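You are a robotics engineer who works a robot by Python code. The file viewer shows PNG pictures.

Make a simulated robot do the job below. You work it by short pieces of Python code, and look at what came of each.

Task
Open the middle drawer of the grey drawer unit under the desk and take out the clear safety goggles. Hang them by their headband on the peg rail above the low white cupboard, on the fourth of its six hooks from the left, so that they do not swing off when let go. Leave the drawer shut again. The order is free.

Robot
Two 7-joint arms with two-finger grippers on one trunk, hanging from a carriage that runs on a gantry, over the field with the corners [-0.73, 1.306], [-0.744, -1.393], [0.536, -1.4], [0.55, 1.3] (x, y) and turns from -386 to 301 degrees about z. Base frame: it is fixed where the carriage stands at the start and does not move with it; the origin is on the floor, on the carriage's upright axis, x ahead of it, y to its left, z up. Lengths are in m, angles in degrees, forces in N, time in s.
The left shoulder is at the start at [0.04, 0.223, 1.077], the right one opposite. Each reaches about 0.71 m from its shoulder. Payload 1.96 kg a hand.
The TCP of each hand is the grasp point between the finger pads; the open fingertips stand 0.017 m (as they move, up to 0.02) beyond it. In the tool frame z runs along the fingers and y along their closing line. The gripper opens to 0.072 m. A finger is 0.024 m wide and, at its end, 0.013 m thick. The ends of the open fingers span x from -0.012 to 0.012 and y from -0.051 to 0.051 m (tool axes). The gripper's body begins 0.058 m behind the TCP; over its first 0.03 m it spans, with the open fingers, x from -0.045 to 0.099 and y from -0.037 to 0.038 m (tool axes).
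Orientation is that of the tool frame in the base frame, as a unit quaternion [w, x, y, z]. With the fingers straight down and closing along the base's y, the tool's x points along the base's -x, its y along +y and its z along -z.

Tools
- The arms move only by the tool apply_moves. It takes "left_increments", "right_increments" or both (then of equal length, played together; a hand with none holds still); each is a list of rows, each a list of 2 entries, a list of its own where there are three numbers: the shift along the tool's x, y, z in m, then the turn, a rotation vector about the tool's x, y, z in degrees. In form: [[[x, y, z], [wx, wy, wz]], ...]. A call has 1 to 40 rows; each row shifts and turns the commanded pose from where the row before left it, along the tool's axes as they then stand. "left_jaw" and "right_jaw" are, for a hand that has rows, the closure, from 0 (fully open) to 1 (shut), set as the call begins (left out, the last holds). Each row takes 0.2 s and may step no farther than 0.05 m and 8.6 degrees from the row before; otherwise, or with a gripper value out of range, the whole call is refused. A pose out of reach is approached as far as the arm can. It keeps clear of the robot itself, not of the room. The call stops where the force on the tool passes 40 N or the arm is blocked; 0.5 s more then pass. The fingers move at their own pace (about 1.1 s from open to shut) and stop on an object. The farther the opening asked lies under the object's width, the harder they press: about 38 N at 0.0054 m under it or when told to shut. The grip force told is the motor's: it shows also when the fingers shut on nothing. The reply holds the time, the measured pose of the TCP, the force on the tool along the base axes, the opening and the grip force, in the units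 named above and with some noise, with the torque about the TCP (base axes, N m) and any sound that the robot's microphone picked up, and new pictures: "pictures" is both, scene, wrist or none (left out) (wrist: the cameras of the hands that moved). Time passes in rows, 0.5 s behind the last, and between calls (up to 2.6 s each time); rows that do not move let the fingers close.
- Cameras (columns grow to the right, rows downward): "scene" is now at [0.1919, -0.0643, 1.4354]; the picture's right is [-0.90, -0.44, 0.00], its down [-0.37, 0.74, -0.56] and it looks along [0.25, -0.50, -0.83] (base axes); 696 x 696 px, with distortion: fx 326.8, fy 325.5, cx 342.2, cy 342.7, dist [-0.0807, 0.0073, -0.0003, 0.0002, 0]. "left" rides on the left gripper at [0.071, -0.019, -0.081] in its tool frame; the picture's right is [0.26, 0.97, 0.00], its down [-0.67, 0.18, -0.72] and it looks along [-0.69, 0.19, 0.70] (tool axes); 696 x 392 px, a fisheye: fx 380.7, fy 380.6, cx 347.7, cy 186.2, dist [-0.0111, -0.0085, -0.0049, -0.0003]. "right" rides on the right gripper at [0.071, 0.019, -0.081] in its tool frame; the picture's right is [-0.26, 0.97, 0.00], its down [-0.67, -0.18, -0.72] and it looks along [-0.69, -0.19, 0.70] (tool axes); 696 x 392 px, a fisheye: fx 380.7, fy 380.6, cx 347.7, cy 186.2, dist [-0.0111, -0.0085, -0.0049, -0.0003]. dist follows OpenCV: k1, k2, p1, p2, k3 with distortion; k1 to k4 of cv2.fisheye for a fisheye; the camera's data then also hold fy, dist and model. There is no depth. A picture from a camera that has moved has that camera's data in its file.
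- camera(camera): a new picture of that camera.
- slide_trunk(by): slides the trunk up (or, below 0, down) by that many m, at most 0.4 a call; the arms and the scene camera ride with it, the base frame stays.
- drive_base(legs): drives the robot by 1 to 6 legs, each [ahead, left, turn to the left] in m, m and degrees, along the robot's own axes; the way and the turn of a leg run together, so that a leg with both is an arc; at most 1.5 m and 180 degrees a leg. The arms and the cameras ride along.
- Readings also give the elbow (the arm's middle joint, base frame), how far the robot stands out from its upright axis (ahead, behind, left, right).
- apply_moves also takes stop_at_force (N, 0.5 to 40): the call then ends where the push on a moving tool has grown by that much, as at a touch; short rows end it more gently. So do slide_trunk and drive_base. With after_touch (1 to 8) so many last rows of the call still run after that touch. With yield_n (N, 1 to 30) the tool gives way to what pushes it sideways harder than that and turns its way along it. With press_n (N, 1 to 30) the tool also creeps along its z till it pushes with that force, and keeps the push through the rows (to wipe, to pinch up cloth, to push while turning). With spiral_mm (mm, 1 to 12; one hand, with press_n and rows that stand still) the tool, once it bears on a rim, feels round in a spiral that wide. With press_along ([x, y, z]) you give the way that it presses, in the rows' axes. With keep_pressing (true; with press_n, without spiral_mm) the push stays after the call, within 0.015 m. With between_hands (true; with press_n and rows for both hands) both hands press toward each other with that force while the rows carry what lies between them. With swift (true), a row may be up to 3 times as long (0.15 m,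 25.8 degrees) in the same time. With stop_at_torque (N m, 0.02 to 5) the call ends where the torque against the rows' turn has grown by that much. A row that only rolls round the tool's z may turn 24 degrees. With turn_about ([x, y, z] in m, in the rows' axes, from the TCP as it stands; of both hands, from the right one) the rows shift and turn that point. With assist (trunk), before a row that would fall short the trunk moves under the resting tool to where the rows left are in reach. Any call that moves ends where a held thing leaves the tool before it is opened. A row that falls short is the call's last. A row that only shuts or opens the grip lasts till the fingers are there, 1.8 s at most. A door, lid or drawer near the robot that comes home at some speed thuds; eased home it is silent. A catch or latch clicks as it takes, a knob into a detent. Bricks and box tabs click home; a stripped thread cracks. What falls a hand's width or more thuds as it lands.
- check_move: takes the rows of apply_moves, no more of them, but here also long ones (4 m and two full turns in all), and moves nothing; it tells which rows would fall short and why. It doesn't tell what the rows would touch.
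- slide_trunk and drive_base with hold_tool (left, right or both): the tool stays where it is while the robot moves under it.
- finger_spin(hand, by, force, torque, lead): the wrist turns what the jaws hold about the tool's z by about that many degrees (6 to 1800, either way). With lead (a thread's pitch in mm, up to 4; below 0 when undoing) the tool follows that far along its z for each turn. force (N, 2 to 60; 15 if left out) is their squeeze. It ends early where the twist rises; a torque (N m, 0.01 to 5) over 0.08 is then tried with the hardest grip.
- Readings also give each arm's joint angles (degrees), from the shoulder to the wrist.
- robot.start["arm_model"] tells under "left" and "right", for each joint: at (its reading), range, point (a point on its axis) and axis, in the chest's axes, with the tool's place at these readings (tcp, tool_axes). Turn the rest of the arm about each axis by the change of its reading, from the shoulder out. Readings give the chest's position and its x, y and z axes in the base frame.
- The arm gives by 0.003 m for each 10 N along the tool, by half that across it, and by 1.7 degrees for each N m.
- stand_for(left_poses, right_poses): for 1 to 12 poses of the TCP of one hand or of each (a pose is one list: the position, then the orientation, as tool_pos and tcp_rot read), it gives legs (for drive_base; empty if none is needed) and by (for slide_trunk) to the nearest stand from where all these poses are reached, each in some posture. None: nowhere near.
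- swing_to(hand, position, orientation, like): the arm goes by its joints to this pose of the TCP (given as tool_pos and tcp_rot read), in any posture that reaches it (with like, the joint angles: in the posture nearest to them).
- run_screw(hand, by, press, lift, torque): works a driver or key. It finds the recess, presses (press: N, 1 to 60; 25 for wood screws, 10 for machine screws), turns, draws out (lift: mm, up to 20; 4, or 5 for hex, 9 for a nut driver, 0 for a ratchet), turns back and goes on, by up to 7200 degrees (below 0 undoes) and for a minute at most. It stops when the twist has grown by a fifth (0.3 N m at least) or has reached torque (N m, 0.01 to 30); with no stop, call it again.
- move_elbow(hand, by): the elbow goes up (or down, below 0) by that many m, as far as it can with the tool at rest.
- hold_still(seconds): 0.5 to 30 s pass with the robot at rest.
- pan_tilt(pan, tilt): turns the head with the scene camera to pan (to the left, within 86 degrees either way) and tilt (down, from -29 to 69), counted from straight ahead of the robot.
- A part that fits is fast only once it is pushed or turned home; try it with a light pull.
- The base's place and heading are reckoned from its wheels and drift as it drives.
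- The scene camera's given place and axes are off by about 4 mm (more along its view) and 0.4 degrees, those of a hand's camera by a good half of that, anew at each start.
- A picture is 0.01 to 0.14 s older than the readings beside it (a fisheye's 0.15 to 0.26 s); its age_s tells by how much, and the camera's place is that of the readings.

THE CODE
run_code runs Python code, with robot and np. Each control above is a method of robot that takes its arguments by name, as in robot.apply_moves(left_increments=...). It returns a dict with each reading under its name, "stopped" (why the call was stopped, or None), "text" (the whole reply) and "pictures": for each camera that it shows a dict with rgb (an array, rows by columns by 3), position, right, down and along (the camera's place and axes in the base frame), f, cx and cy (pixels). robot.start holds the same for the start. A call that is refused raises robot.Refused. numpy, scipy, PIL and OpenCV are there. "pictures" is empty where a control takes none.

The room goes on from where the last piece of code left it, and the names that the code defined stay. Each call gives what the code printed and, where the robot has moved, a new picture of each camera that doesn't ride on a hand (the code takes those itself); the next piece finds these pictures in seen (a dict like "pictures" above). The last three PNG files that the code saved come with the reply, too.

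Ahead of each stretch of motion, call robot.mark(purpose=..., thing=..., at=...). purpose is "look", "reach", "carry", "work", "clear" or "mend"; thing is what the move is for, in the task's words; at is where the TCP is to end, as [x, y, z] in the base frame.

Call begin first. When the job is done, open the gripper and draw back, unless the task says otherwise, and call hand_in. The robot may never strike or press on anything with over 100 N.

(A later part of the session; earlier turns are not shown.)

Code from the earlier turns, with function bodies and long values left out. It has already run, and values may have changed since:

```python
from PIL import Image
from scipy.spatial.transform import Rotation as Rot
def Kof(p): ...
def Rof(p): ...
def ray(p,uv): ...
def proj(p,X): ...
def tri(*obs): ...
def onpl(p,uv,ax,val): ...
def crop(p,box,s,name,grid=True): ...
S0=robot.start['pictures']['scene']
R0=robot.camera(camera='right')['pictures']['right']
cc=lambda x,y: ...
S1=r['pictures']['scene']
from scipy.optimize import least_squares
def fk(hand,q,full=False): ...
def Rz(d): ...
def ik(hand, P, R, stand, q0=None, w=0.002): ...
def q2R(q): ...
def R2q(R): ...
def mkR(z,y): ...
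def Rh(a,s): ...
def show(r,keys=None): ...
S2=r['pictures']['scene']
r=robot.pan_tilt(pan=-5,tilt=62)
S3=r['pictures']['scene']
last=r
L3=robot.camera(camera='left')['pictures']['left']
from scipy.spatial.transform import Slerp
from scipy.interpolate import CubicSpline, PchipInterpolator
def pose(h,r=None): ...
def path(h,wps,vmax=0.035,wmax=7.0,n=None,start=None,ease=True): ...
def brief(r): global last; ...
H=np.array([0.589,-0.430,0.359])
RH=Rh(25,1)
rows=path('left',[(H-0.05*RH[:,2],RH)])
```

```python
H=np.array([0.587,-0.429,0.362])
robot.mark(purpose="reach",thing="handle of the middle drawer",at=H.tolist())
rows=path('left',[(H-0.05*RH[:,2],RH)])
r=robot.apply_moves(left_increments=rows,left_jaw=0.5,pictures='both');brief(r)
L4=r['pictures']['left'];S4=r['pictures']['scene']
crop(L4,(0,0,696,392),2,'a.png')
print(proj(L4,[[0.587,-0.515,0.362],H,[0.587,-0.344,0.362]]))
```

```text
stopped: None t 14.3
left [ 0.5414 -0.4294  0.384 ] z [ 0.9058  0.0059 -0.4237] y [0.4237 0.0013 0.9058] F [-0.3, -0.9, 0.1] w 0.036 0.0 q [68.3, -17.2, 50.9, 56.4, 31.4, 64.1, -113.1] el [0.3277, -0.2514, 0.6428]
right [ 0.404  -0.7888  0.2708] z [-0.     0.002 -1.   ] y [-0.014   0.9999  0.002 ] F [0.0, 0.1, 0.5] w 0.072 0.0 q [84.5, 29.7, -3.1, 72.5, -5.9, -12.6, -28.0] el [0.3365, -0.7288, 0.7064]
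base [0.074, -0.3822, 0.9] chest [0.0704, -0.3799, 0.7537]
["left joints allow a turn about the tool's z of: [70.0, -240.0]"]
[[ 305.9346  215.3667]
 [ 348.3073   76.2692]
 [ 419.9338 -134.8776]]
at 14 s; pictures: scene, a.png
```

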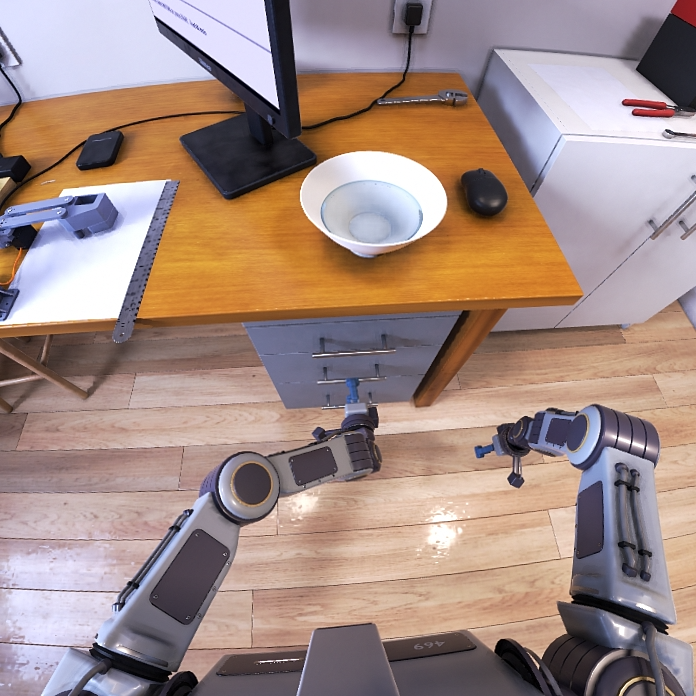

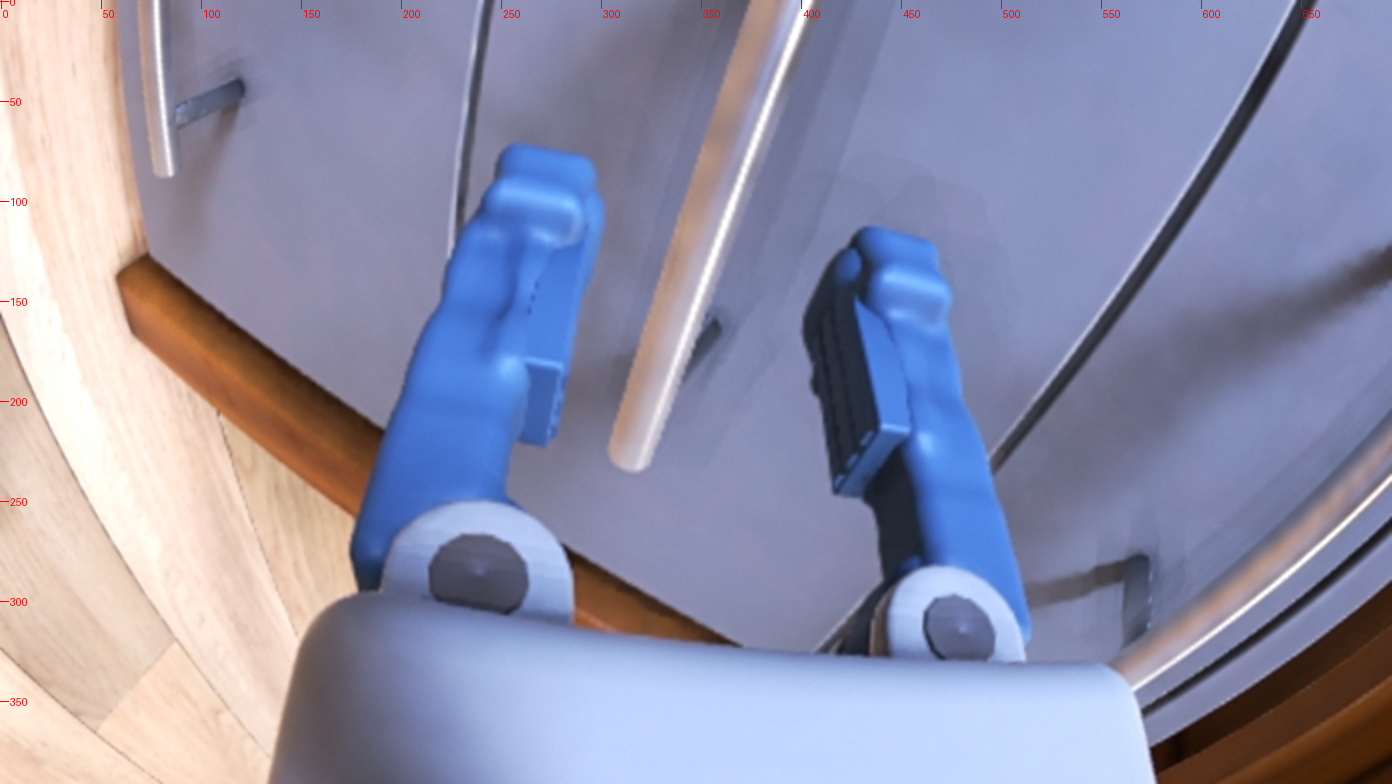

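```python
print(tri((S3,(385.8,377.7)),(L4,(314,228))))
print(tri((S3,(385.8,377.7)),(L4,(314,228)),(R0,(322,200))))
print('post base',tri((S3,(376,364.3)),(L4,(355,162))))
def linefit(obs,x0):
    # bar along y through (x,z) with small yaw
    def f(v):
        out=[]
        for p,uv in obs:
            o,d=ray(p,uv);a=np.array([v[2],1,0]);n=np.cross(d,a);n/=np.linalg.norm(n);out.append(n@(o-np.array([v[0],-0.43,v[1]])))
        return np.array(out)
    s=least_squares(f,x0);return s.x,f(s.x)
print(linefit([(S3,(385.8,377.7)),(S3,(316.3,382.2)),(L4,(314,226)),(L4,(388,0)),(L4,(356,100))],[0.587,0.362,0]))
for uv in [(240,20),(229,120),(650,5),(498,230)]: print(onpl(L4,uv,0,0.62))
```

```text
(array([ 0.582 , -0.5116,  0.3705]), [0.002, 0.002])
(array([ 0.5817, -0.5129,  0.3693]), [0.0033, 0.0011, 0.0027])
post base (array([ 0.6199, -0.4921,  0.3709]), [0.0013, 0.0013])
(array([0.5851, 0.3682, 0.0039]), array([-0.0001,  0.0001,  0.0004, -0.0007,  0.0003]))
[ 0.62   -0.4414  0.2835]
[ 0.62   -0.5109  0.2838]
[ 0.62   -0.3487  0.4577]
[ 0.62   -0.4884  0.4581]
at 14 s; pictures: none, as the robot has not moved
```

```python
H=np.array([0.5835,-0.429,0.369])
robot.mark(purpose="reach",thing="handle of the middle drawer",at=H.tolist())
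rows=path('left',[(H,RH)],vmax=0.02)
r=robot.apply_moves(left_increments=rows);brief(r)
if not r['stopped'] and np.linalg.norm(r['left_contact_force'])<5:
    r=robot.apply_moves(left_increments=[[[0,0,0],[0,0,0]]],left_jaw=1.0,pictures='wrist');brief(r)
    crop(r['pictures']['left'],(0,0,696,392),1.5,'a.png')
```

```text
stopped: None t 15.9
left [ 0.5846 -0.4288  0.3691] z [ 0.9066 -0.0015 -0.422 ] y [ 0.422  -0.0024  0.9066] F [-0.1, 0.1, 0.7] w 0.036 0.1 q [62.5, -19.9, 48.7, 37.9, 17.8, 52.7, -126.8] el [0.3121, -0.2622, 0.6273]
right [ 0.4041 -0.7884  0.2708] z [-0.     0.002 -1.   ] y [-0.014   0.9999  0.002 ] F [0.1, -1.0, 0.9] w 0.072 0.0 q [85.0, 29.7, -3.3, 73.1, -5.9, -12.5, -28.1] el [0.3358, -0.731, 0.7045]
base [0.074, -0.3822, 0.9] chest [0.0713, -0.38, 0.7526]
["left joints allow a turn about the tool's z of: [50.0, -150.0]"]
stopped: None t 17.3
left [ 0.5825 -0.4291  0.3671] z [ 0.9066 -0.0015 -0.422 ] y [ 0.422  -0.0024  0.9066] F [1.7, -0.3, -0.9] w 0.0034 35.9 q [62.2, -20.0, 48.5, 37.4, 17.5, 52.5, -126.9] el [0.3117, -0.2625, 0.6266]
right [ 0.4038 -0.7888  0.2709] z [-0.     0.002 -1.   ] y [-0.014   0.9999  0.002 ] F [-0.5, 0.1, -0.4] w 0.072 0.0 q [85.1, 29.8, -3.3, 73.1, -5.9, -12.5, -28.1] el [0.3379, -0.7313, 0.704]
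base [0.074, -0.3822, 0.9] chest [0.0711, -0.3802, 0.7525]
["left joints allow a turn about the tool's z of: [50.0, -150.0]"]
at 17 s; pictures: scene, a.png
```

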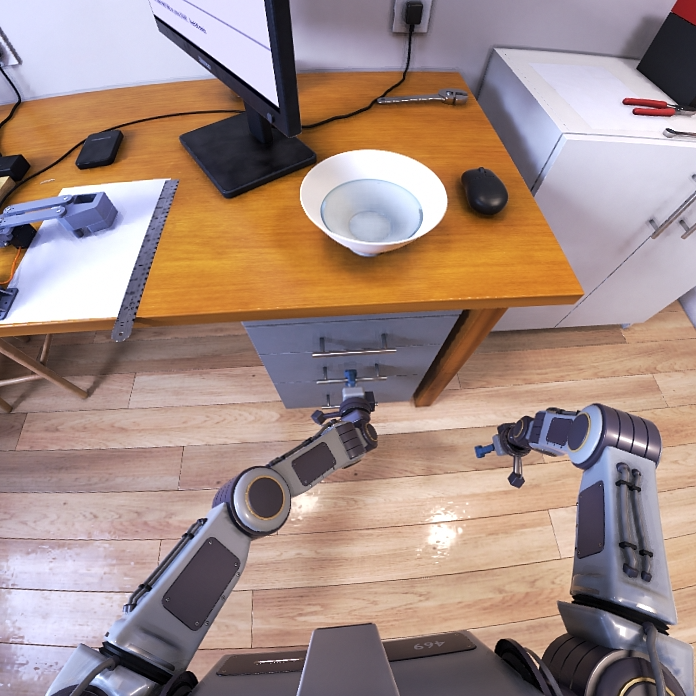

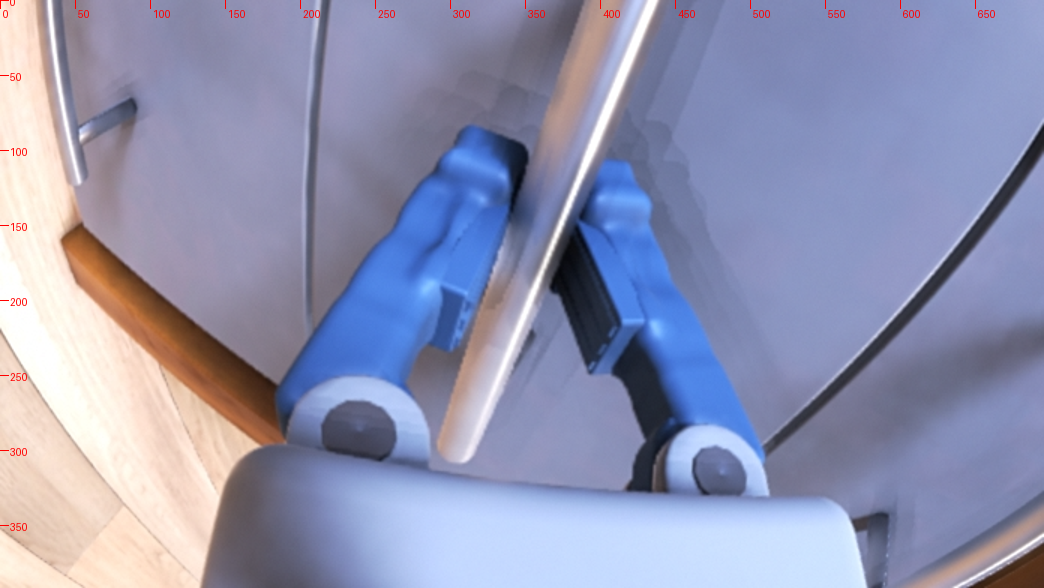

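```python
P,R=pose('left');Pshut=P.copy()
tgt=P+np.array([-0.27,0,0])
rows=path('left',[(tgt,None)],vmax=0.02)
print(robot.check_move(left_increments=rows)['text'])
robot.mark(purpose="work",thing="middle drawer",at=tgt.tolist())
r=robot.apply_moves(left_increments=rows,yield_n=8,pictures='both');brief(r)
S5=r['pictures']['scene']
crop(S5,(240,320,480,520),5,'a.png')
```

```text
every row is in reach
stopped: None t 21.0
left [ 0.3177 -0.4271  0.367 ] z [ 0.9093  0.0024 -0.4162] y [ 0.4162 -0.0015  0.9093] F [1.8, -1.3, -0.6] w 0.0034 35.6 q [45.9, -10.5, 56.4, 88.3, 32.6, 110.3, -115.8] el [0.2802, -0.2274, 0.5635]
right [ 0.4057 -0.7893  0.2723] z [-0.     0.002 -1.   ] y [-0.014   0.9999  0.002 ] F [0.0, 0.5, -0.3] w 0.072 0.0 q [85.0, 29.7, -3.2, 73.0, -5.9, -12.6, -28.1] el [0.337, -0.7296, 0.7012]
base [0.074, -0.3822, 0.9] chest [0.0718, -0.3803, 0.7526]
["left joints allow a turn about the tool's z of: [50.0, -290.0]"]
at 21 s; pictures: scene, a.png
```

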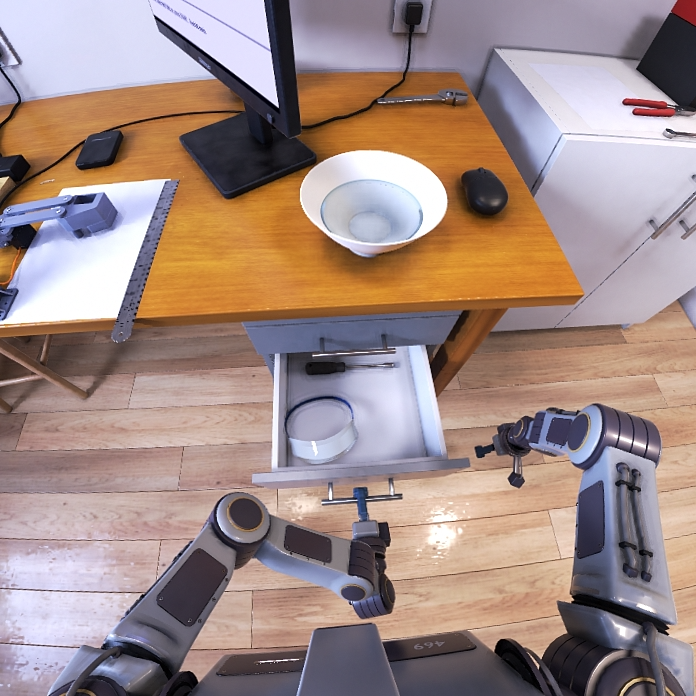

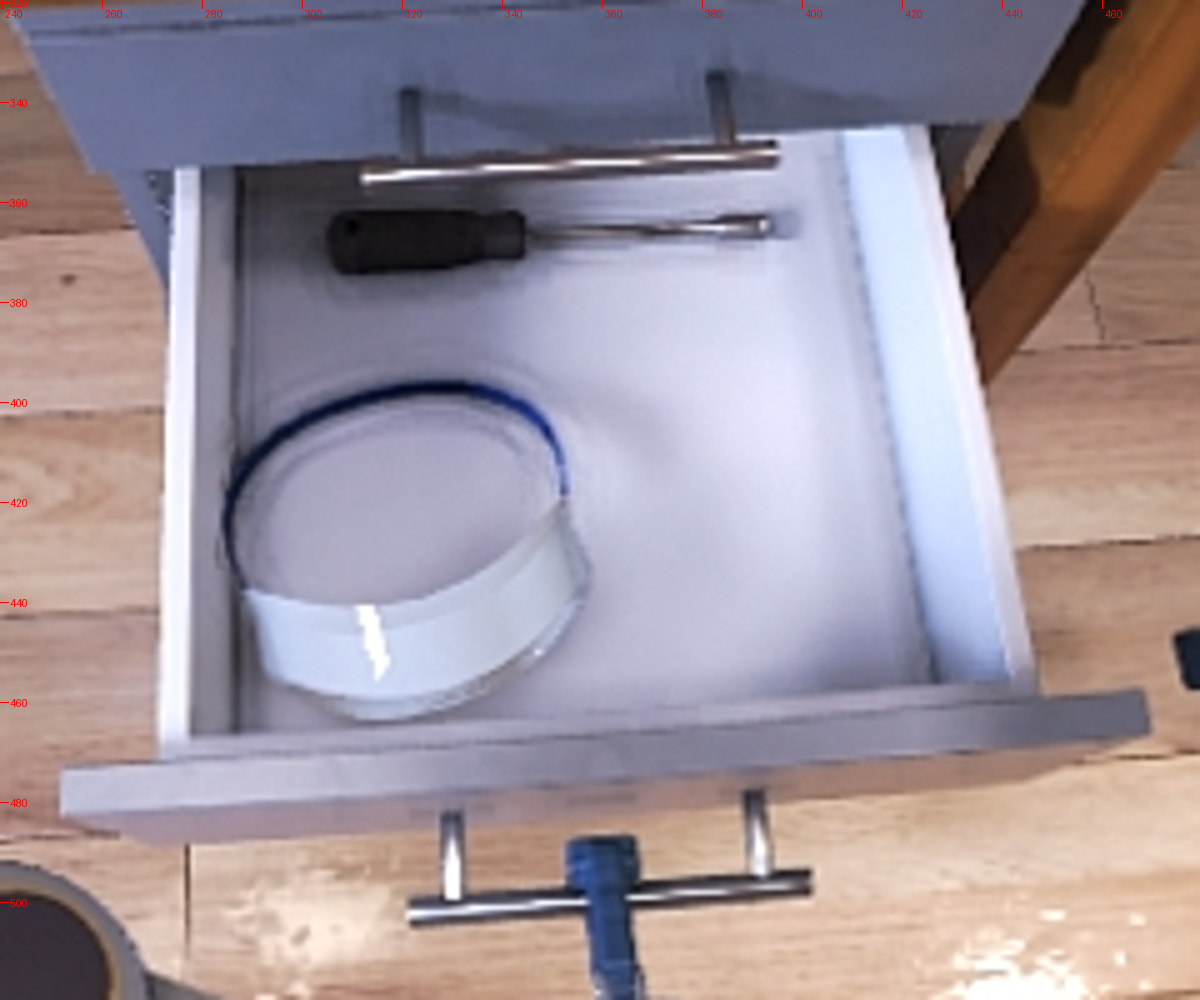

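```python
def avg(cam,n=5):
    ps=[robot.camera(camera=cam)['pictures'][cam] for _ in range(n)]
    p=dict(ps[-1]);p['rgb']=np.mean([q['rgb'].astype(float) for q in ps],0).round().astype(np.uint8);return p
S5=avg('scene')
crop(S5,(270,380,375,480),10,'a.png')
print(S5['position'])
print('front top',[onpl(S5,uv,0,0.355) for uv in [(252,482),(469,466)]])
print('front top back edge',[onpl(S5,uv,2,0.457) for uv in [(252,474),(468,457.5)]])
for z in (0.29,0.30,0.31): print('floor corners',z,[onpl(S5,uv,2,z)[:2] for uv in [(287,466),(426,455),(287.5,355),(407.5,348)]])
for z in (0.40,0.42,0.44): print('rim inner',z,[onpl(S5,uv,2,z)[:2] for uv in [(277.5,466),(441.5,455),(279.5,355),(420.5,346)]])
for z in (0.30,0.33,0.36):
  print(z,'band',[onpl(S5,uv,2,z)[:2] for uv in [(289,437),(285,424),(300,404),(326,397),(345,401),(352.5,418)]])
  print(z,'frame',[onpl(S5,uv,2,z)[:2] for uv in [(293,454),(320,459),(355,438),(320,440),(318,463)]])
```

```text
[ 0.2962 -0.3836  1.1031]
front top [array([ 0.355 , -0.2314,  0.5009]), array([ 0.355 , -0.624 ,  0.4729])]
front top back edge [array([ 0.3736, -0.2198,  0.457 ]), array([ 0.3722, -0.6318,  0.457 ])]
floor corners 0.29 [array([ 0.407 , -0.2604]), array([ 0.4071, -0.5946]), array([ 0.7022, -0.2617]), array([ 0.6994, -0.5973])]
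floor corners 0.3 [array([ 0.4056, -0.2619]), array([ 0.4058, -0.592 ]), array([ 0.6972, -0.2632]), array([ 0.6944, -0.5946])]
floor corners 0.31 [array([ 0.4043, -0.2634]), array([ 0.4044, -0.5894]), array([ 0.6922, -0.2647]), array([ 0.6894, -0.592 ])]
rim inner 0.4 [array([ 0.3932, -0.2575]), array([ 0.3892, -0.5987]), array([ 0.6487, -0.2589]), array([ 0.6479, -0.6011])]
rim inner 0.42 [array([ 0.3905, -0.2611]), array([ 0.3866, -0.5926]), array([ 0.6387, -0.2625]), array([ 0.6379, -0.5949])]
rim inner 0.44 [array([ 0.3877, -0.2647]), array([ 0.3839, -0.5864]), array([ 0.6286, -0.266 ]), array([ 0.6279, -0.5887])]
0.3 band [array([ 0.4735, -0.267 ]), array([ 0.5064, -0.2572]), array([ 0.5554, -0.2953]), array([ 0.5694, -0.3622]), array([ 0.5551, -0.41  ]), array([ 0.5096, -0.4252])]
0.3 frame [array([ 0.4324, -0.2763]), array([ 0.4164, -0.34  ]), array([ 0.4598, -0.4269]), array([ 0.4611, -0.342 ]), array([ 0.4076, -0.3349])]
0.33 band [array([ 0.4669, -0.2714]), array([ 0.4985, -0.2619]), array([ 0.5457, -0.2986]), array([ 0.5592, -0.363 ]), array([ 0.5455, -0.409 ]), array([ 0.5017, -0.4236])]
0.33 frame [array([ 0.4273, -0.2803]), array([ 0.4119, -0.3416]), array([ 0.4537, -0.4253]), array([ 0.455 , -0.3436]), array([ 0.4034, -0.3367])]
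0.36 band [array([ 0.4603, -0.2757]), array([ 0.4907, -0.2667]), array([ 0.5361, -0.3019]), array([ 0.549 , -0.3638]), array([ 0.5358, -0.408 ]), array([ 0.4937, -0.4221])]
0.36 frame [array([ 0.4222, -0.2843]), array([ 0.4075, -0.3432]), array([ 0.4475, -0.4237]), array([ 0.4488, -0.3451]), array([ 0.3993, -0.3385])]
at 21 s; pictures: a.png
```

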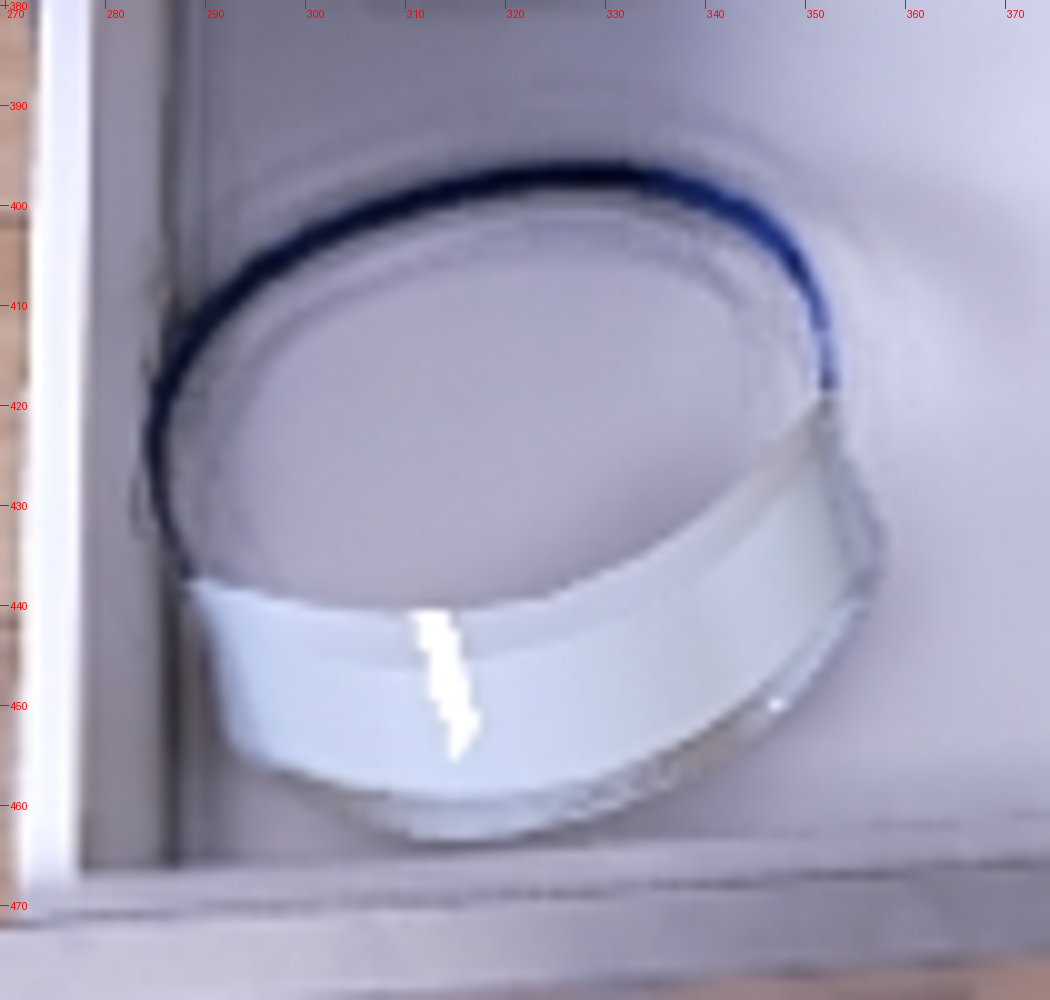

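```python
print('desk corner',tri((S2,(353,601)),(S3,(582,295)),(S1,(415,484))))
print([onpl(S5,uv,2,0.74) for uv in [(200,317),(400,304),(582,295)]])
def Rg(phi,lean=0):
    p=np.radians(phi);R=mkR([0,0,-1],[-np.cos(p),-np.sin(p),0]);return Rot.from_euler('y',-lean,degrees=True).as_matrix()@R
P,R=pose('right')
R1=Slerp([0,1],Rot.from_matrix([R,Rg(30,10)]))(0.55).as_matrix()
wps=[([0.41,-0.745,0.49],R1),([0.44,-0.49,0.515],Rg(30,10))]
rows=path('right',wps);print(len(rows),robot.check_move(right_increments=rows)['text'])
for (p,r_) in path.poses: print(p,r_[:,0])
rows2=path('right',wps+[([0.445,-0.385,0.46],Rg(33)),([0.445,-0.385,0.35],Rg(33))]);print(len(rows2),robot.check_move(right_increments=rows2)['text'])
st=(0.072,-0.380,0.8,0.7526);q=last['right_joint angles']
for p,r_ in path.poses[::3]+path.poses[-1:]:
    q,e,ea,pts=ik('right',p,r_,st,q);print(q.round(0),round(e,3),pts[3],pts[5])
```

```text
desk corner (array([ 0.5472, -0.7537,  0.736 ]), [0.0011, 0.0012, 0.0002])
[array([ 0.5429, -0.2111,  0.74  ]), array([ 0.5434, -0.4802,  0.74  ]), array([ 0.5422, -0.748 ,  0.74  ])]
20 every row is in reach
[ 0.4057 -0.7892  0.2835] [-0.9985 -0.0539 -0.002 ]
[ 0.4058 -0.7887  0.307 ] [-0.9903 -0.1389 -0.0057]
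[ 0.4059 -0.787   0.3372] [-0.968  -0.2507 -0.0096]
[ 0.4062 -0.7845  0.3659] [-0.9331 -0.3593 -0.0122]
[ 0.4065 -0.781   0.3925] [-0.8861 -0.4632 -0.0135]
[ 0.4069 -0.7767  0.4169] [-0.8276 -0.5611 -0.0135]
[ 0.4074 -0.7715  0.4385] [-0.7584 -0.6517 -0.0121]
[ 0.408  -0.7657  0.4571] [-0.6793 -0.7338 -0.0094]
[ 0.4086 -0.7592  0.4722] [-0.5914 -0.8064 -0.0055]
[ 0.4093 -0.752   0.4834] [-0.4958 -0.8684 -0.0003]
[ 0.4101 -0.7443  0.4905] [-0.3939 -0.9192  0.006 ]
[ 0.4115 -0.7316  0.4955] [-0.2868 -0.9579  0.0134]
[ 0.4137 -0.7116  0.5001] [-0.1762 -0.9841  0.0218]
[ 0.4168 -0.6853  0.5042] [-0.0633 -0.9975  0.031 ]
[ 0.4205 -0.6537  0.5078] [ 0.0503 -0.9979  0.041 ]
[ 0.4248 -0.6178  0.5108] [ 0.1632 -0.9852  0.0516]
[ 0.4295 -0.5786  0.513 ] [ 0.2738 -0.9597  0.0627]
[ 0.4344 -0.5371  0.5144] [ 0.3807 -0.9217  0.0741]
[ 0.4382 -0.5051  0.5149] [ 0.4576 -0.8853  0.0828]
[ 0.44  -0.49   0.515] [ 0.4924 -0.866   0.0868]
26 every row is in reach
[ 88.  30.  -5.  76.  -6. -12. -31.] 0.0 [ 0.341  -0.7302  0.7172] [ 0.4053 -0.789   0.4569]
[109.  24. -18.  96.  -9.  -9. -48.] 0.0 [ 0.3472 -0.7131  0.8025] [ 0.4021 -0.7795  0.5422]
[124.  16. -26. 110. -13. -10. -66.] 0.0 [ 0.3355 -0.6818  0.8697] [ 0.398  -0.7626  0.6159]
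[132.   8. -29. 117. -16. -10. -83.] 0.0 [ 0.3219 -0.6509  0.906 ] [ 0.3939 -0.7408  0.6586]
[136.  -1. -24. 123. -17.  -7. -94.] 0.0 [ 0.3153 -0.6049  0.9217] [ 0.3952 -0.6851  0.6737]
[141. -17.  -7. 124. -15.  -7. -93.] 0.0 [ 0.2944 -0.5268  0.9282] [ 0.4045 -0.5747  0.6831]
[141. -20.  14. 114.  -2. -15. -95.] 0.0 [ 0.2875 -0.5042  0.9239] [ 0.4163 -0.4691  0.6837]
[120. -20.  28.  91.  17. -28. -99.] 0.0 [ 0.3338 -0.4977  0.8523] [ 0.445  -0.385   0.6303]
[  99.  -20.   26.   77.   25.  -21. -108.] 0.0 [ 0.3552 -0.4981  0.7661] [ 0.445  -0.385   0.5378]
[  96.  -20.   26.   73.   26.  -20. -109.] 0.0 [ 0.3556 -0.4982  0.7509] [ 0.445 -0.385  0.523]
at 21 s; pictures: scene
```

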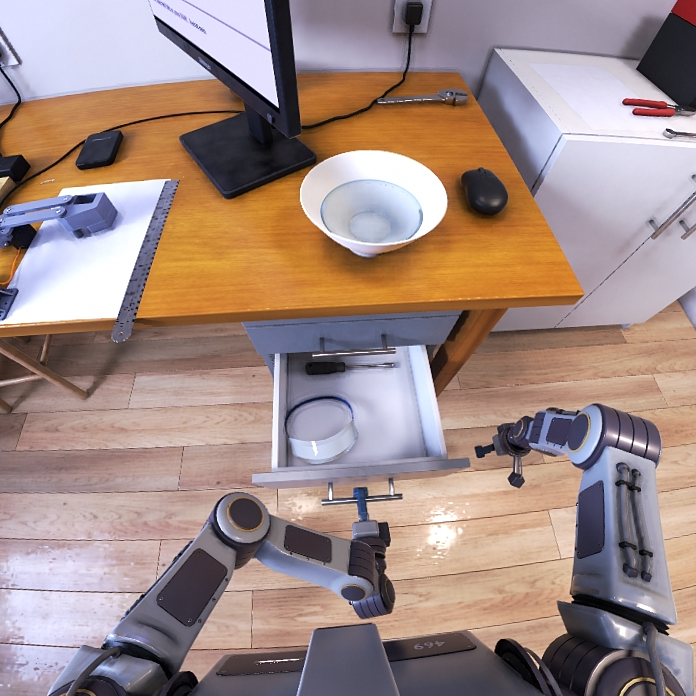

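```python
robot.mark(purpose="reach",thing="clear safety goggles",at=[0.445,-0.385,0.345])
wps=[([0.41,-0.745,0.485],R1),([0.44,-0.48,0.505],Rg(30,6))]
rows=path('right',wps)
r=robot.apply_moves(right_increments=rows,right_jaw=0.15,pictures='both');brief(r)
R6=avg('right',3)
crop(R6,(0,0,696,392),2,'a.png')
```

```text
stopped: None t 25.6
left [ 0.3175 -0.4271  0.367 ] z [ 0.9084  0.0004 -0.418 ] y [ 0.418  -0.002   0.9084] F [2.3, -0.5, -0.6] w 0.0034 35.5 q [45.8, -10.5, 56.4, 88.3, 32.7, 110.2, -115.8] el [0.2802, -0.2274, 0.5635]
right [ 0.4395 -0.4789  0.503 ] z [ 0.1036 -0.0045 -0.9946] y [-0.8625 -0.4984 -0.0875] F [-0.3, 0.3, -0.8] w 0.061 0.0 q [136.3, -11.9, 19.3, 113.1, 7.9, -16.6, -100.1] el [0.306, -0.5392, 0.9178]
base [0.074, -0.3822, 0.9] chest [0.0714, -0.3808, 0.7522]
["right joints allow a turn about the tool's z of: [290.0, -70.0]"]
at 26 s; pictures: scene, a.png
```

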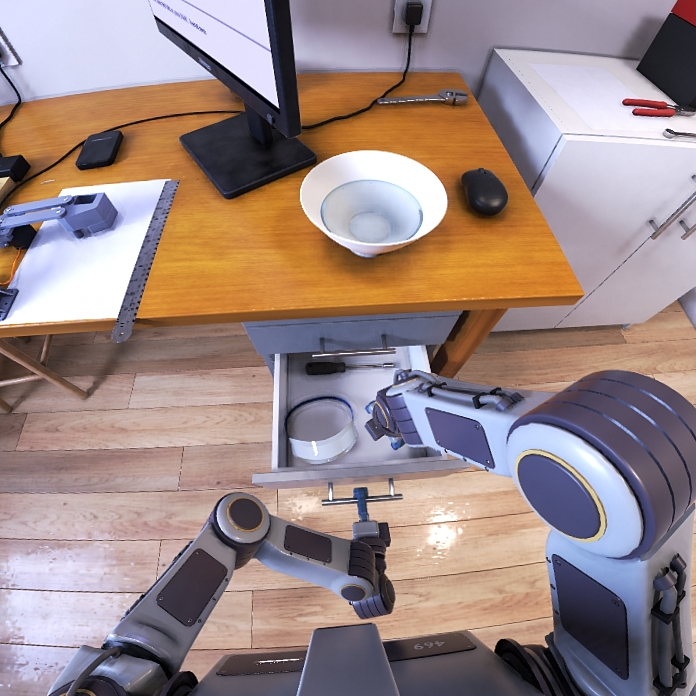

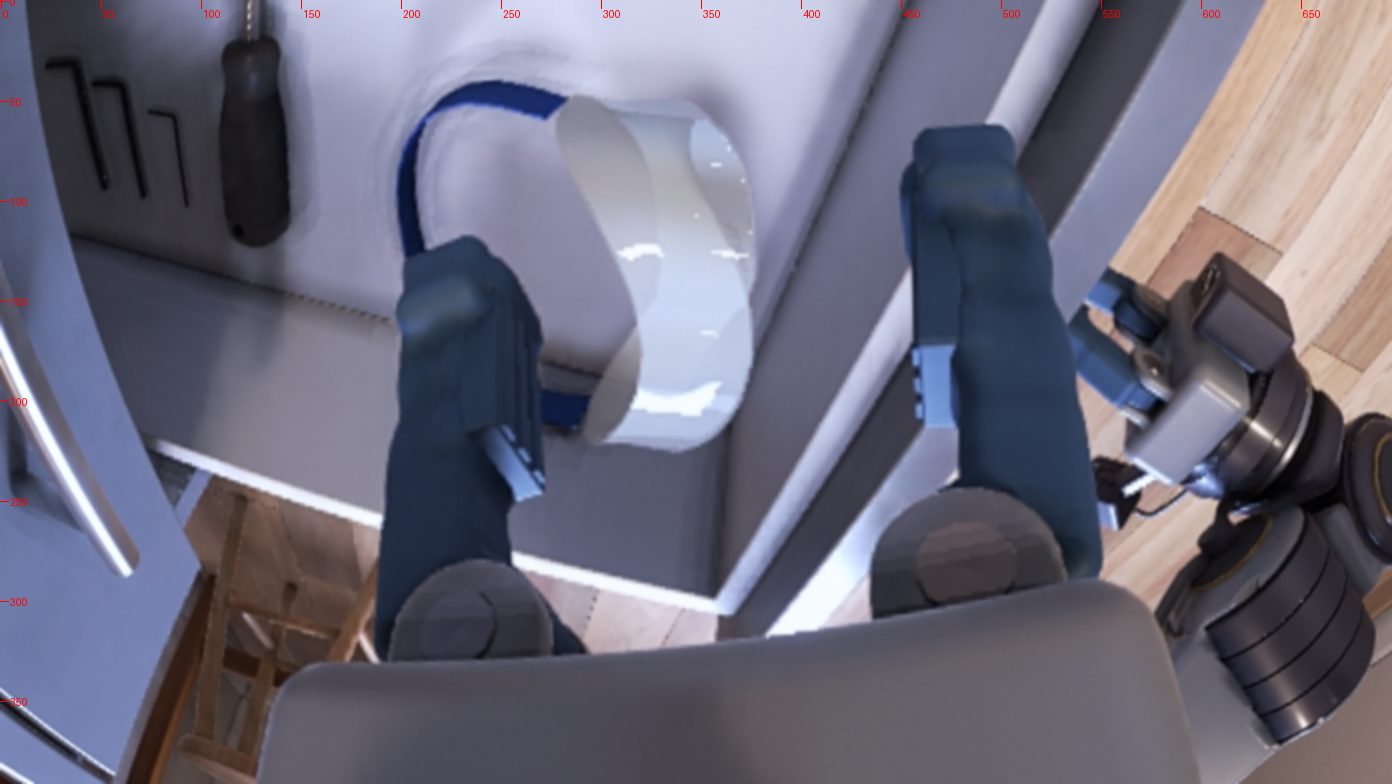

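```python
crop(R6,(190,20,410,240),5,'a.png')
print('band join R',tri((S5,(352.3,418.5)),(R6,(279,53))))
print('band join L',tri((S5,(288.5,437)),(R6,(293,205))))
print('highlight?',tri((S5,(313,447)),(R6,(335,200))))
print('screwdriver end',tri((S5,(305.5,368)),(R6,(128,122))),'neck',tri((S5,(344.5,366)),(R6,(125,20))))
print('rim corner',tri((S5,(277.5,466.5)),(R6,(359,299))))
for z in (0.29,0.30,0.31): print(z,'floor/front edge',[onpl(R6,uv,2,z) for uv in [(447,20),(400,128),(366,205)]],'floor/left',[onpl(R6,uv,2,z) for uv in [(40,117),(190,158),(295,184)]])
```

```text
band join R (array([ 0.4965, -0.4231,  0.336 ]), [0.0024, 0.0024])
band join L (array([ 0.4605, -0.2728,  0.3422]), [0.0037, 0.0037])
highlight? (array([ 0.4277, -0.3313,  0.3778]), [0.0036, 0.0036])
screwdriver end (array([ 0.6406, -0.3139,  0.3289]), [0.0012, 0.0012]) neck (array([ 0.647 , -0.4154,  0.3111]), [0.001, 0.001])
rim corner (array([ 0.3851, -0.2631,  0.4223]), [0.0043, 0.0043])
0.29 floor/front edge [array([ 0.3775, -0.4715,  0.29  ]), array([ 0.3783, -0.3577,  0.29  ]), array([ 0.3784, -0.2458,  0.29  ])] floor/left [array([ 0.83  , -0.2479,  0.29  ]), array([ 0.5868, -0.2477,  0.29  ]), array([ 0.4616, -0.2501,  0.29  ])]
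0.3 floor/front edge [array([ 0.38  , -0.4742,  0.3   ]), array([ 0.3807, -0.3642,  0.3   ]), array([ 0.3809, -0.2561,  0.3   ])] floor/left [array([ 0.8172, -0.2581,  0.3   ]), array([ 0.5822, -0.2579,  0.3   ]), array([ 0.4612, -0.2603,  0.3   ])]
0.31 floor/front edge [array([ 0.3824, -0.4769,  0.31  ]), array([ 0.3832, -0.3707,  0.31  ]), array([ 0.3833, -0.2664,  0.31  ])] floor/left [array([ 0.8043, -0.2684,  0.31  ]), array([ 0.5776, -0.2682,  0.31  ]), array([ 0.4608, -0.2704,  0.31  ])]
at 26 s; pictures: a.png
```

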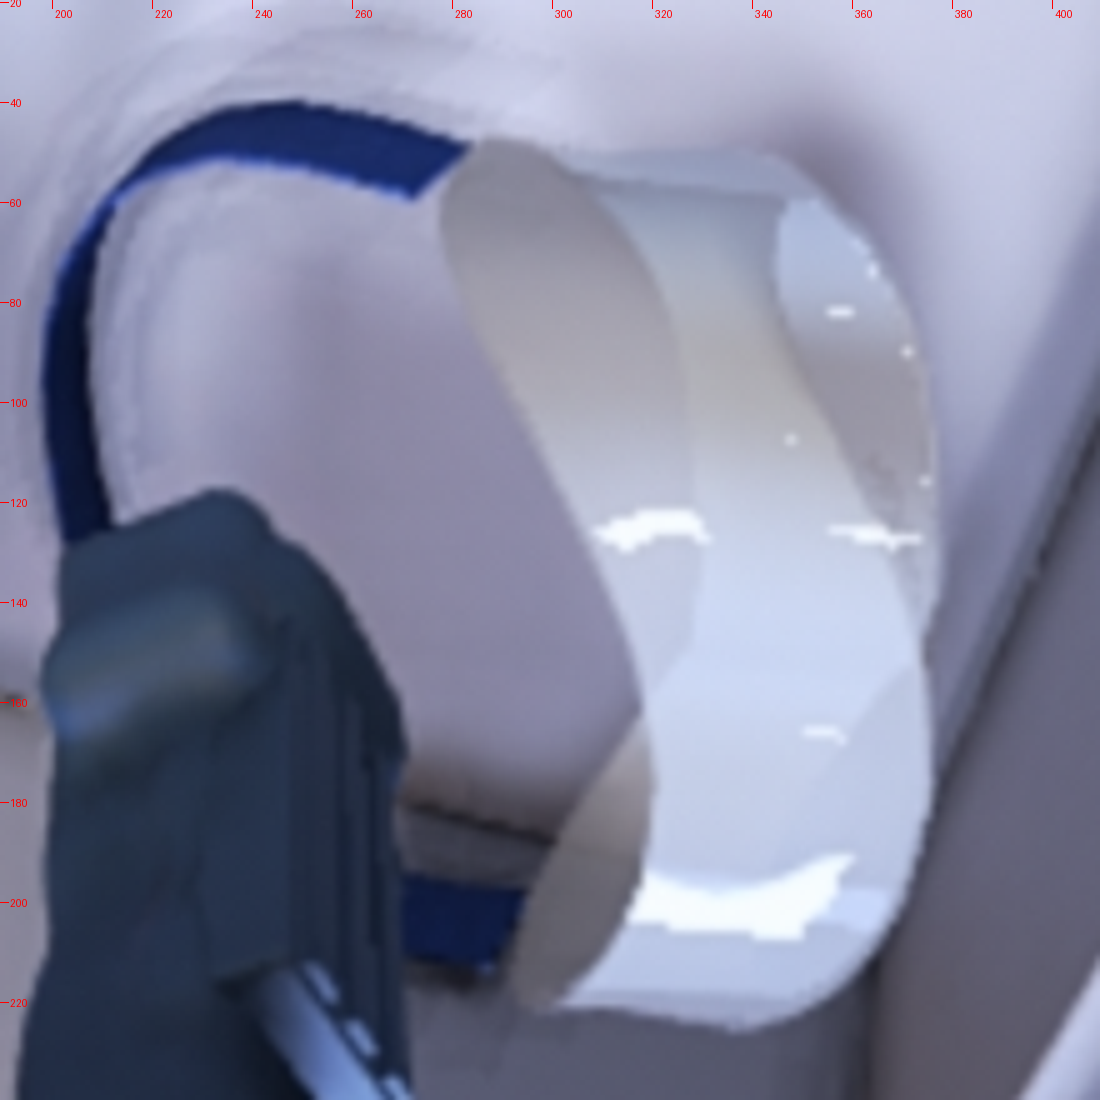

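```python
sb=[(288.5,437.5),(300,440),(312,440.7),(324,439),(336,433.5),(345,426),(352,419.5)]
sf=[(293,454),(305,458),(318,459),(331,456.5),(343,450),(352,441)]
rb=[(278,62),(282,80),(296,103),(310,130),(318,158),(320,180),(315,202),(301,221)]
rf=[(347,60),(345,72),(351,95),(364,122),(373,150),(376,178),(370,203),(355,220)]
def curve_tri(sl,rl):
    t=np.arange(len(rl));c=CubicSpline(t,np.array(rl,float));tt=np.linspace(0,t[-1],150);out=[]
    for uv in sl:
        best=min(((tri((S5,uv),(R6,c(x))),x) for x in tt),key=lambda z:z[0][1][0]);out.append(best[0][0]);print(uv,best[0],round(best[1],2))
    return np.array(out)
B=curve_tri(sb,rb);F=curve_tri(sf,rf)
for z in (0.365,0.375):
    print(z)
    print(np.array([onpl(S5,uv,2,z)[:2] for uv in sb]).T);print(np.array([onpl(R6,uv,2,z)[:2] for uv in rb[::-1]]).T)
    print(np.array([onpl(S5,uv,2,z)[:2] for uv in sf]).T);print(np.array([onpl(R6,uv,2,z)[:2] for uv in rf[::-1]]).T)
print('lens',[onpl(R6,uv,2,0.338)[:2] for uv in [(352,58),(368,78),(376,110),(377,130)]],[onpl(S5,uv,2,0.338)[:2] for uv in [(316,463.5),(326,462),(336,458),(346,452),(356,440)]])
```

```text
(288.5, 437.5) (array([ 0.5245, -0.2309,  0.0618]), [0.0002, 0.0002]) 1.22
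(300, 440) (array([ 0.4909, -0.2796,  0.1748]), [0.0002, 0.0002]) 1.93
(312, 440.7) (array([ 0.4685, -0.3198,  0.2626]), [0.0001, 0.0001]) 2.58
(324, 439) (array([ 0.4575, -0.3528,  0.3256]), [0.0, 0.0]) 3.05
(336, 433.5) (array([ 0.4628, -0.3818,  0.3509]), [0.0, 0.0]) 2.63
(345, 426) (array([ 0.4779, -0.4035,  0.3543]), [0.0001, 0.0001]) 1.6
(352, 419.5) (array([ 0.4924, -0.4213,  0.3482]), [0.0009, 0.0009]) 0.09
(293, 454) (array([ 0.4101, -0.2894,  0.3611]), [0.0126, 0.0126]) 7.0
(305, 458) (array([ 0.4059, -0.3135,  0.3775]), [0.0034, 0.0034]) 7.0
(318, 459) (array([ 0.4029, -0.3408,  0.3925]), [0.0, 0.0]) 6.58
(331, 456.5) (array([ 0.4217, -0.366 ,  0.2919]), [0.0001, 0.0001]) 2.54
(343, 450) (array([ 0.4109, -0.3937,  0.4314]), [0.0, 0.0]) 6.01
(352, 441) (array([ 0.4215, -0.4119,  0.462 ]), [0.0, 0.0]) 6.91
0.365
[[ 0.4581  0.4509  0.4475  0.4494  0.4597  0.4752  0.489 ]
 [-0.2753 -0.3009 -0.3276 -0.3544 -0.3818 -0.4033 -0.4204]]
[[ 0.4459  0.4385  0.4397  0.446   0.457   0.4711  0.4837  0.4885]
 [-0.2817 -0.3112 -0.3379 -0.36   -0.384  -0.4038 -0.4191 -0.4318]]
[[ 0.4213  0.4111  0.407   0.4103  0.4223  0.4404]
 [-0.285  -0.311  -0.3392 -0.3676 -0.3947 -0.4161]]
[[ 0.4002  0.3941  0.398   0.4086  0.4219  0.4363  0.4445  0.4454]
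 [-0.3012 -0.3266 -0.3554 -0.3813 -0.4031 -0.4214 -0.437  -0.4457]]
0.375
[[ 0.4559  0.4488  0.4454  0.4473  0.4575  0.4728  0.4864]
 [-0.2768 -0.3021 -0.3283 -0.3548 -0.3818 -0.403  -0.4199]]
[[ 0.4461  0.4391  0.4402  0.4462  0.4567  0.4701  0.4821  0.4868]
 [-0.2939 -0.322  -0.3476 -0.3687 -0.3916 -0.4104 -0.425  -0.4372]]
[[ 0.4196  0.4095  0.4055  0.4088  0.4206  0.4385]
 [-0.2864 -0.312  -0.3398 -0.3679 -0.3946 -0.4157]]
[[ 0.4024  0.3967  0.4004  0.4105  0.4232  0.4369  0.4447  0.4456]
 [-0.3125 -0.3368 -0.3642 -0.389  -0.4098 -0.4272 -0.4421 -0.4505]]
lens [array([ 0.4419, -0.4355]), array([ 0.4266, -0.4234]), array([ 0.4129, -0.3988]), array([ 0.4065, -0.381 ])] [array([ 0.4016, -0.3327]), array([ 0.4032, -0.3552]), array([ 0.4104, -0.3781]), array([ 0.422 , -0.4016]), array([ 0.4473, -0.4267])]
at 26 s; pictures: none, as the robot has not moved
```

```python
def Rg2(phi,lean):
    R=Rg(phi);return R@Rot.from_euler('y',-lean,degrees=True).as_matrix()
RG=Rg2(30,12);print(RG)
G=np.array([0.439,-0.388,0.355])
rows=path('right',[([0.441,-0.405,0.455],RG),(G+[0,0,0.048],RG)],vmax=0.025)
c=robot.check_move(right_increments=rows)['text'];print(c)
if c.startswith('every'):
    r=robot.apply_moves(right_increments=rows,right_jaw=0.19,pictures='both');brief(r)
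    R7=avg('right',3)
    crop(R7,(0,0,696,392),2,'a.png')
```

```text
[[ 0.4891 -0.866  -0.104 ]
 [-0.8471 -0.5     0.1801]
 [-0.2079  0.     -0.9781]]
every row is in reach
stopped: None t 28.1
left [ 0.3173 -0.4271  0.367 ] z [ 0.9084  0.0004 -0.418 ] y [ 0.418  -0.002   0.9084] F [3.0, 0.2, -0.7] w 0.0034 35.4 q [45.8, -10.5, 56.3, 88.2, 32.6, 110.1, -115.7] el [0.2788, -0.2247, 0.5652]
right [ 0.4417 -0.3864  0.4036] z [-0.1049  0.1801 -0.978 ] y [-0.8668 -0.4987  0.0011] F [0.1, -0.1, -0.1] w 0.0579 0.1 q [108.1, -14.6, 21.8, 85.3, 4.7, -24.7, -100.1] el [0.3592, -0.5233, 0.8074]
base [0.074, -0.3822, 0.9] chest [0.0715, -0.3808, 0.7533]
["right joints allow a turn about the tool's z of: [320.0, -80.0]"]
at 28 s; pictures: scene, a.png
```

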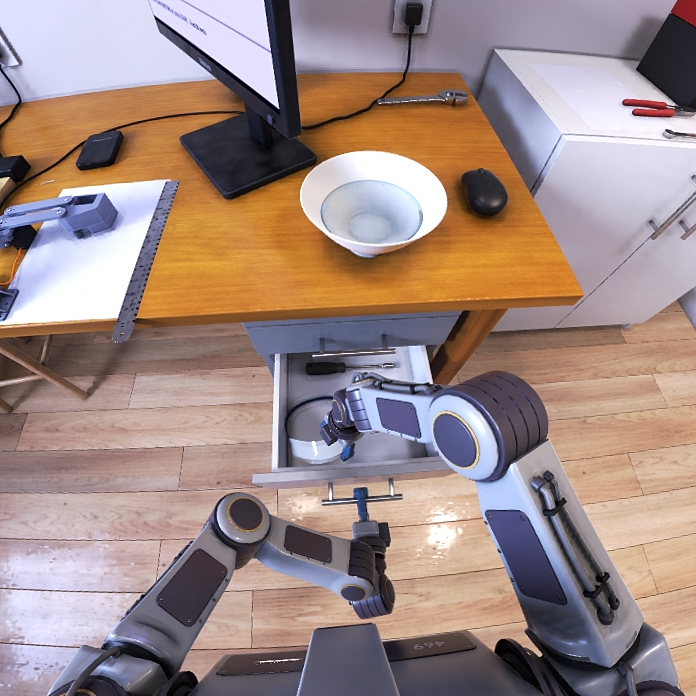

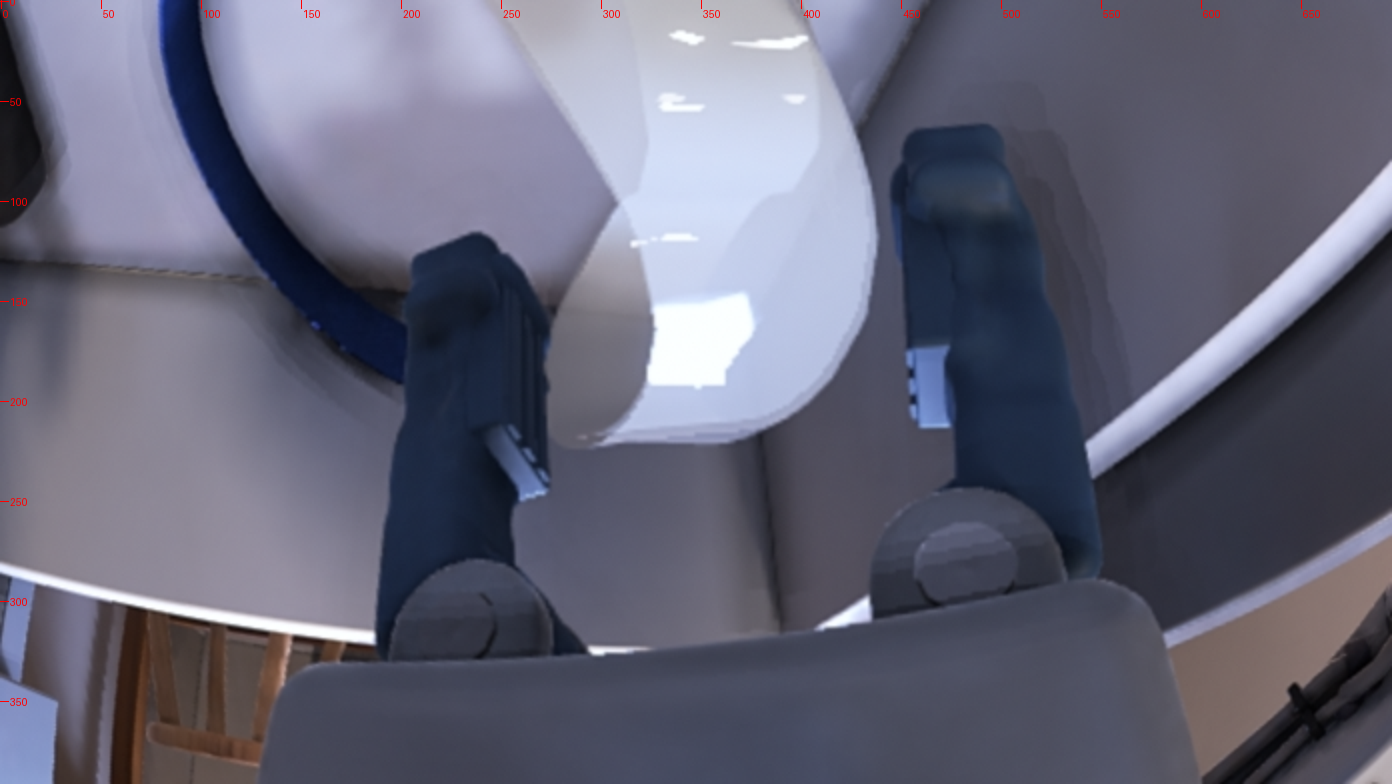

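```python
def loc(X): 
    d=np.array(X)-G;return np.array([d@np.array([0.5,-0.866,0]),d@np.array([-0.866,-0.5,0])])
for z in (0.365,0.372):
    print(z,'back',np.array([loc(onpl(R7,uv,2,z)) for uv in [(250,5),(280,52),(308,100),(323,140),(326,165)]]).T)
    print(z,'front',np.array([loc(onpl(R7,uv,2,z)) for uv in [(400,2),(420,42),(434,82),(438,120),(432,158)]]).T)
    print(z,'R6 back',np.array([loc(onpl(R6,uv,2,z)) for uv in rb]).T)
    print(z,'R6 front',np.array([loc(onpl(R6,uv,2,z)) for uv in rf]).T)
print('rim',[onpl(R7,uv,2,0.422) for uv in [(544,222),(620,158),(695,82)]])
print('floor edge',[onpl(R7,uv,2,0.302) for uv in [(463,5),(432,62),(10,130),(140,140)]])
print(tri((R6,(318,161)),(R7,(310,101))),tri((R6,(301,221)),(R7,(300,217))))
```

```text
0.365 back [[ 0.0387  0.0181 -0.0066 -0.0311 -0.0488]
 [-0.0203 -0.0185 -0.0172 -0.0192 -0.0234]]
0.365 front [[ 0.0256  0.0083 -0.0115 -0.0335 -0.0597]
 [ 0.0235  0.0274  0.0302  0.03    0.0252]]
0.365 R6 back [[ 0.0627  0.0492  0.0297  0.0056 -0.0207 -0.043  -0.0668 -0.0886]
 [-0.021  -0.0231 -0.0199 -0.0176 -0.02   -0.0257 -0.038  -0.0592]]
0.365 R6 front [[ 0.0532  0.0451  0.0275  0.0045 -0.021  -0.0487 -0.0756 -0.0946]
 [ 0.0233  0.0198  0.0191  0.0224  0.023   0.0192  0.0082 -0.0098]]
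0.372 back [[ 0.0421  0.0228 -0.0003 -0.0231 -0.0396]
 [-0.0177 -0.0161 -0.0149 -0.0167 -0.0207]]
0.372 front [[ 0.0298  0.0137 -0.0048 -0.0252 -0.0497]
 [ 0.0231  0.0267  0.0294  0.0291  0.0247]]
0.372 R6 back [[ 0.0654  0.0523  0.0334  0.0101 -0.0154 -0.037  -0.06   -0.0812]
 [-0.018  -0.0201 -0.017  -0.0148 -0.0171 -0.0226 -0.0346 -0.055 ]]
0.372 R6 front [[ 0.0562  0.0483  0.0313  0.009  -0.0157 -0.0425 -0.0686 -0.087 ]
 [ 0.0248  0.0214  0.0207  0.0239  0.0245  0.0208  0.0102 -0.0072]]
rim [array([ 0.378 , -0.3939,  0.422 ]), array([ 0.3782, -0.4297,  0.422 ]), array([ 0.3783, -0.4609,  0.422 ])]
floor edge [array([ 0.3776, -0.3992,  0.302 ]), array([ 0.3779, -0.3586,  0.302 ]), array([ 0.6814, -0.257 ,  0.302 ]), array([ 0.5545, -0.257 ,  0.302 ])]
(array([ 0.4425, -0.3192,  0.3152]), [0.0047, 0.0047]) (array([ 0.4436, -0.2955,  0.3743]), [0.003, 0.003])
at 28 s; pictures: none, as the robot has not moved
```

```python
G=np.array([0.4355,-0.390,0.354])
robot.mark(purpose="reach",thing="clear safety goggles",at=G.tolist())
rows=path('right',[(G+[0,0,0.028],RG),(G,RG)],vmax=0.015)
r=robot.apply_moves(right_increments=rows,stop_at_force=6,pictures='wrist');brief(r)
crop(r['pictures']['right'],(0,0,696,392),1.5,'a.png')
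if not r['stopped']:
    r=robot.apply_moves(right_increments=[[[0,0,0],[0,0,0]]],right_jaw=0.6,pictures='wrist');brief(r)
    R8=r['pictures']['right'];crop(R8,(0,0,696,392),1.5,'b.png')
```

```text
stopped: None t 30.7
left [ 0.3172 -0.4271  0.367 ] z [ 0.9084  0.0004 -0.418 ] y [ 0.418  -0.002   0.9084] F [1.9, -0.9, -0.2] w 0.0034 35.7 q [45.8, -10.4, 56.5, 88.5, 32.7, 110.3, -115.9] el [0.2782, -0.2262, 0.5646]
right [ 0.433  -0.3899  0.3553] z [-0.1001  0.1812 -0.9783] y [-0.8634 -0.5044 -0.0051] F [1.2, 0.3, 0.4] w 0.0579 0.1 q [98.3, -13.8, 22.0, 80.0, 8.7, -20.7, -105.3] el [0.3652, -0.5275, 0.764]
base [0.074, -0.3822, 0.9] chest [0.0711, -0.3805, 0.7508]
["right joints allow a turn about the tool's z of: [340.0, -80.0]"]
stopped: None t 31.6
left [ 0.3172 -0.4271  0.367 ] z [ 0.9084  0.0004 -0.418 ] y [ 0.418  -0.002   0.9084] F [1.9, -0.2, 0.3] w 0.0034 35.8 q [45.8, -10.4, 56.5, 88.5, 32.7, 110.3, -115.9] el [0.2782, -0.2262, 0.5646]
right [ 0.4335 -0.39    0.3552] z [-0.1001  0.1812 -0.9783] y [-0.8634 -0.5044 -0.0051] F [0.7, -0.1, -0.7] w 0.0455 37.5 q [98.3, -13.8, 22.0, 79.9, 8.7, -20.8, -105.3] el [0.3669, -0.5302, 0.7603]
base [0.074, -0.3822, 0.9] chest [0.0711, -0.3805, 0.7507]
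["right joints allow a turn about the tool's z of: [340.0, -80.0]"]
at 32 s; pictures: scene, a.png, b.png
```

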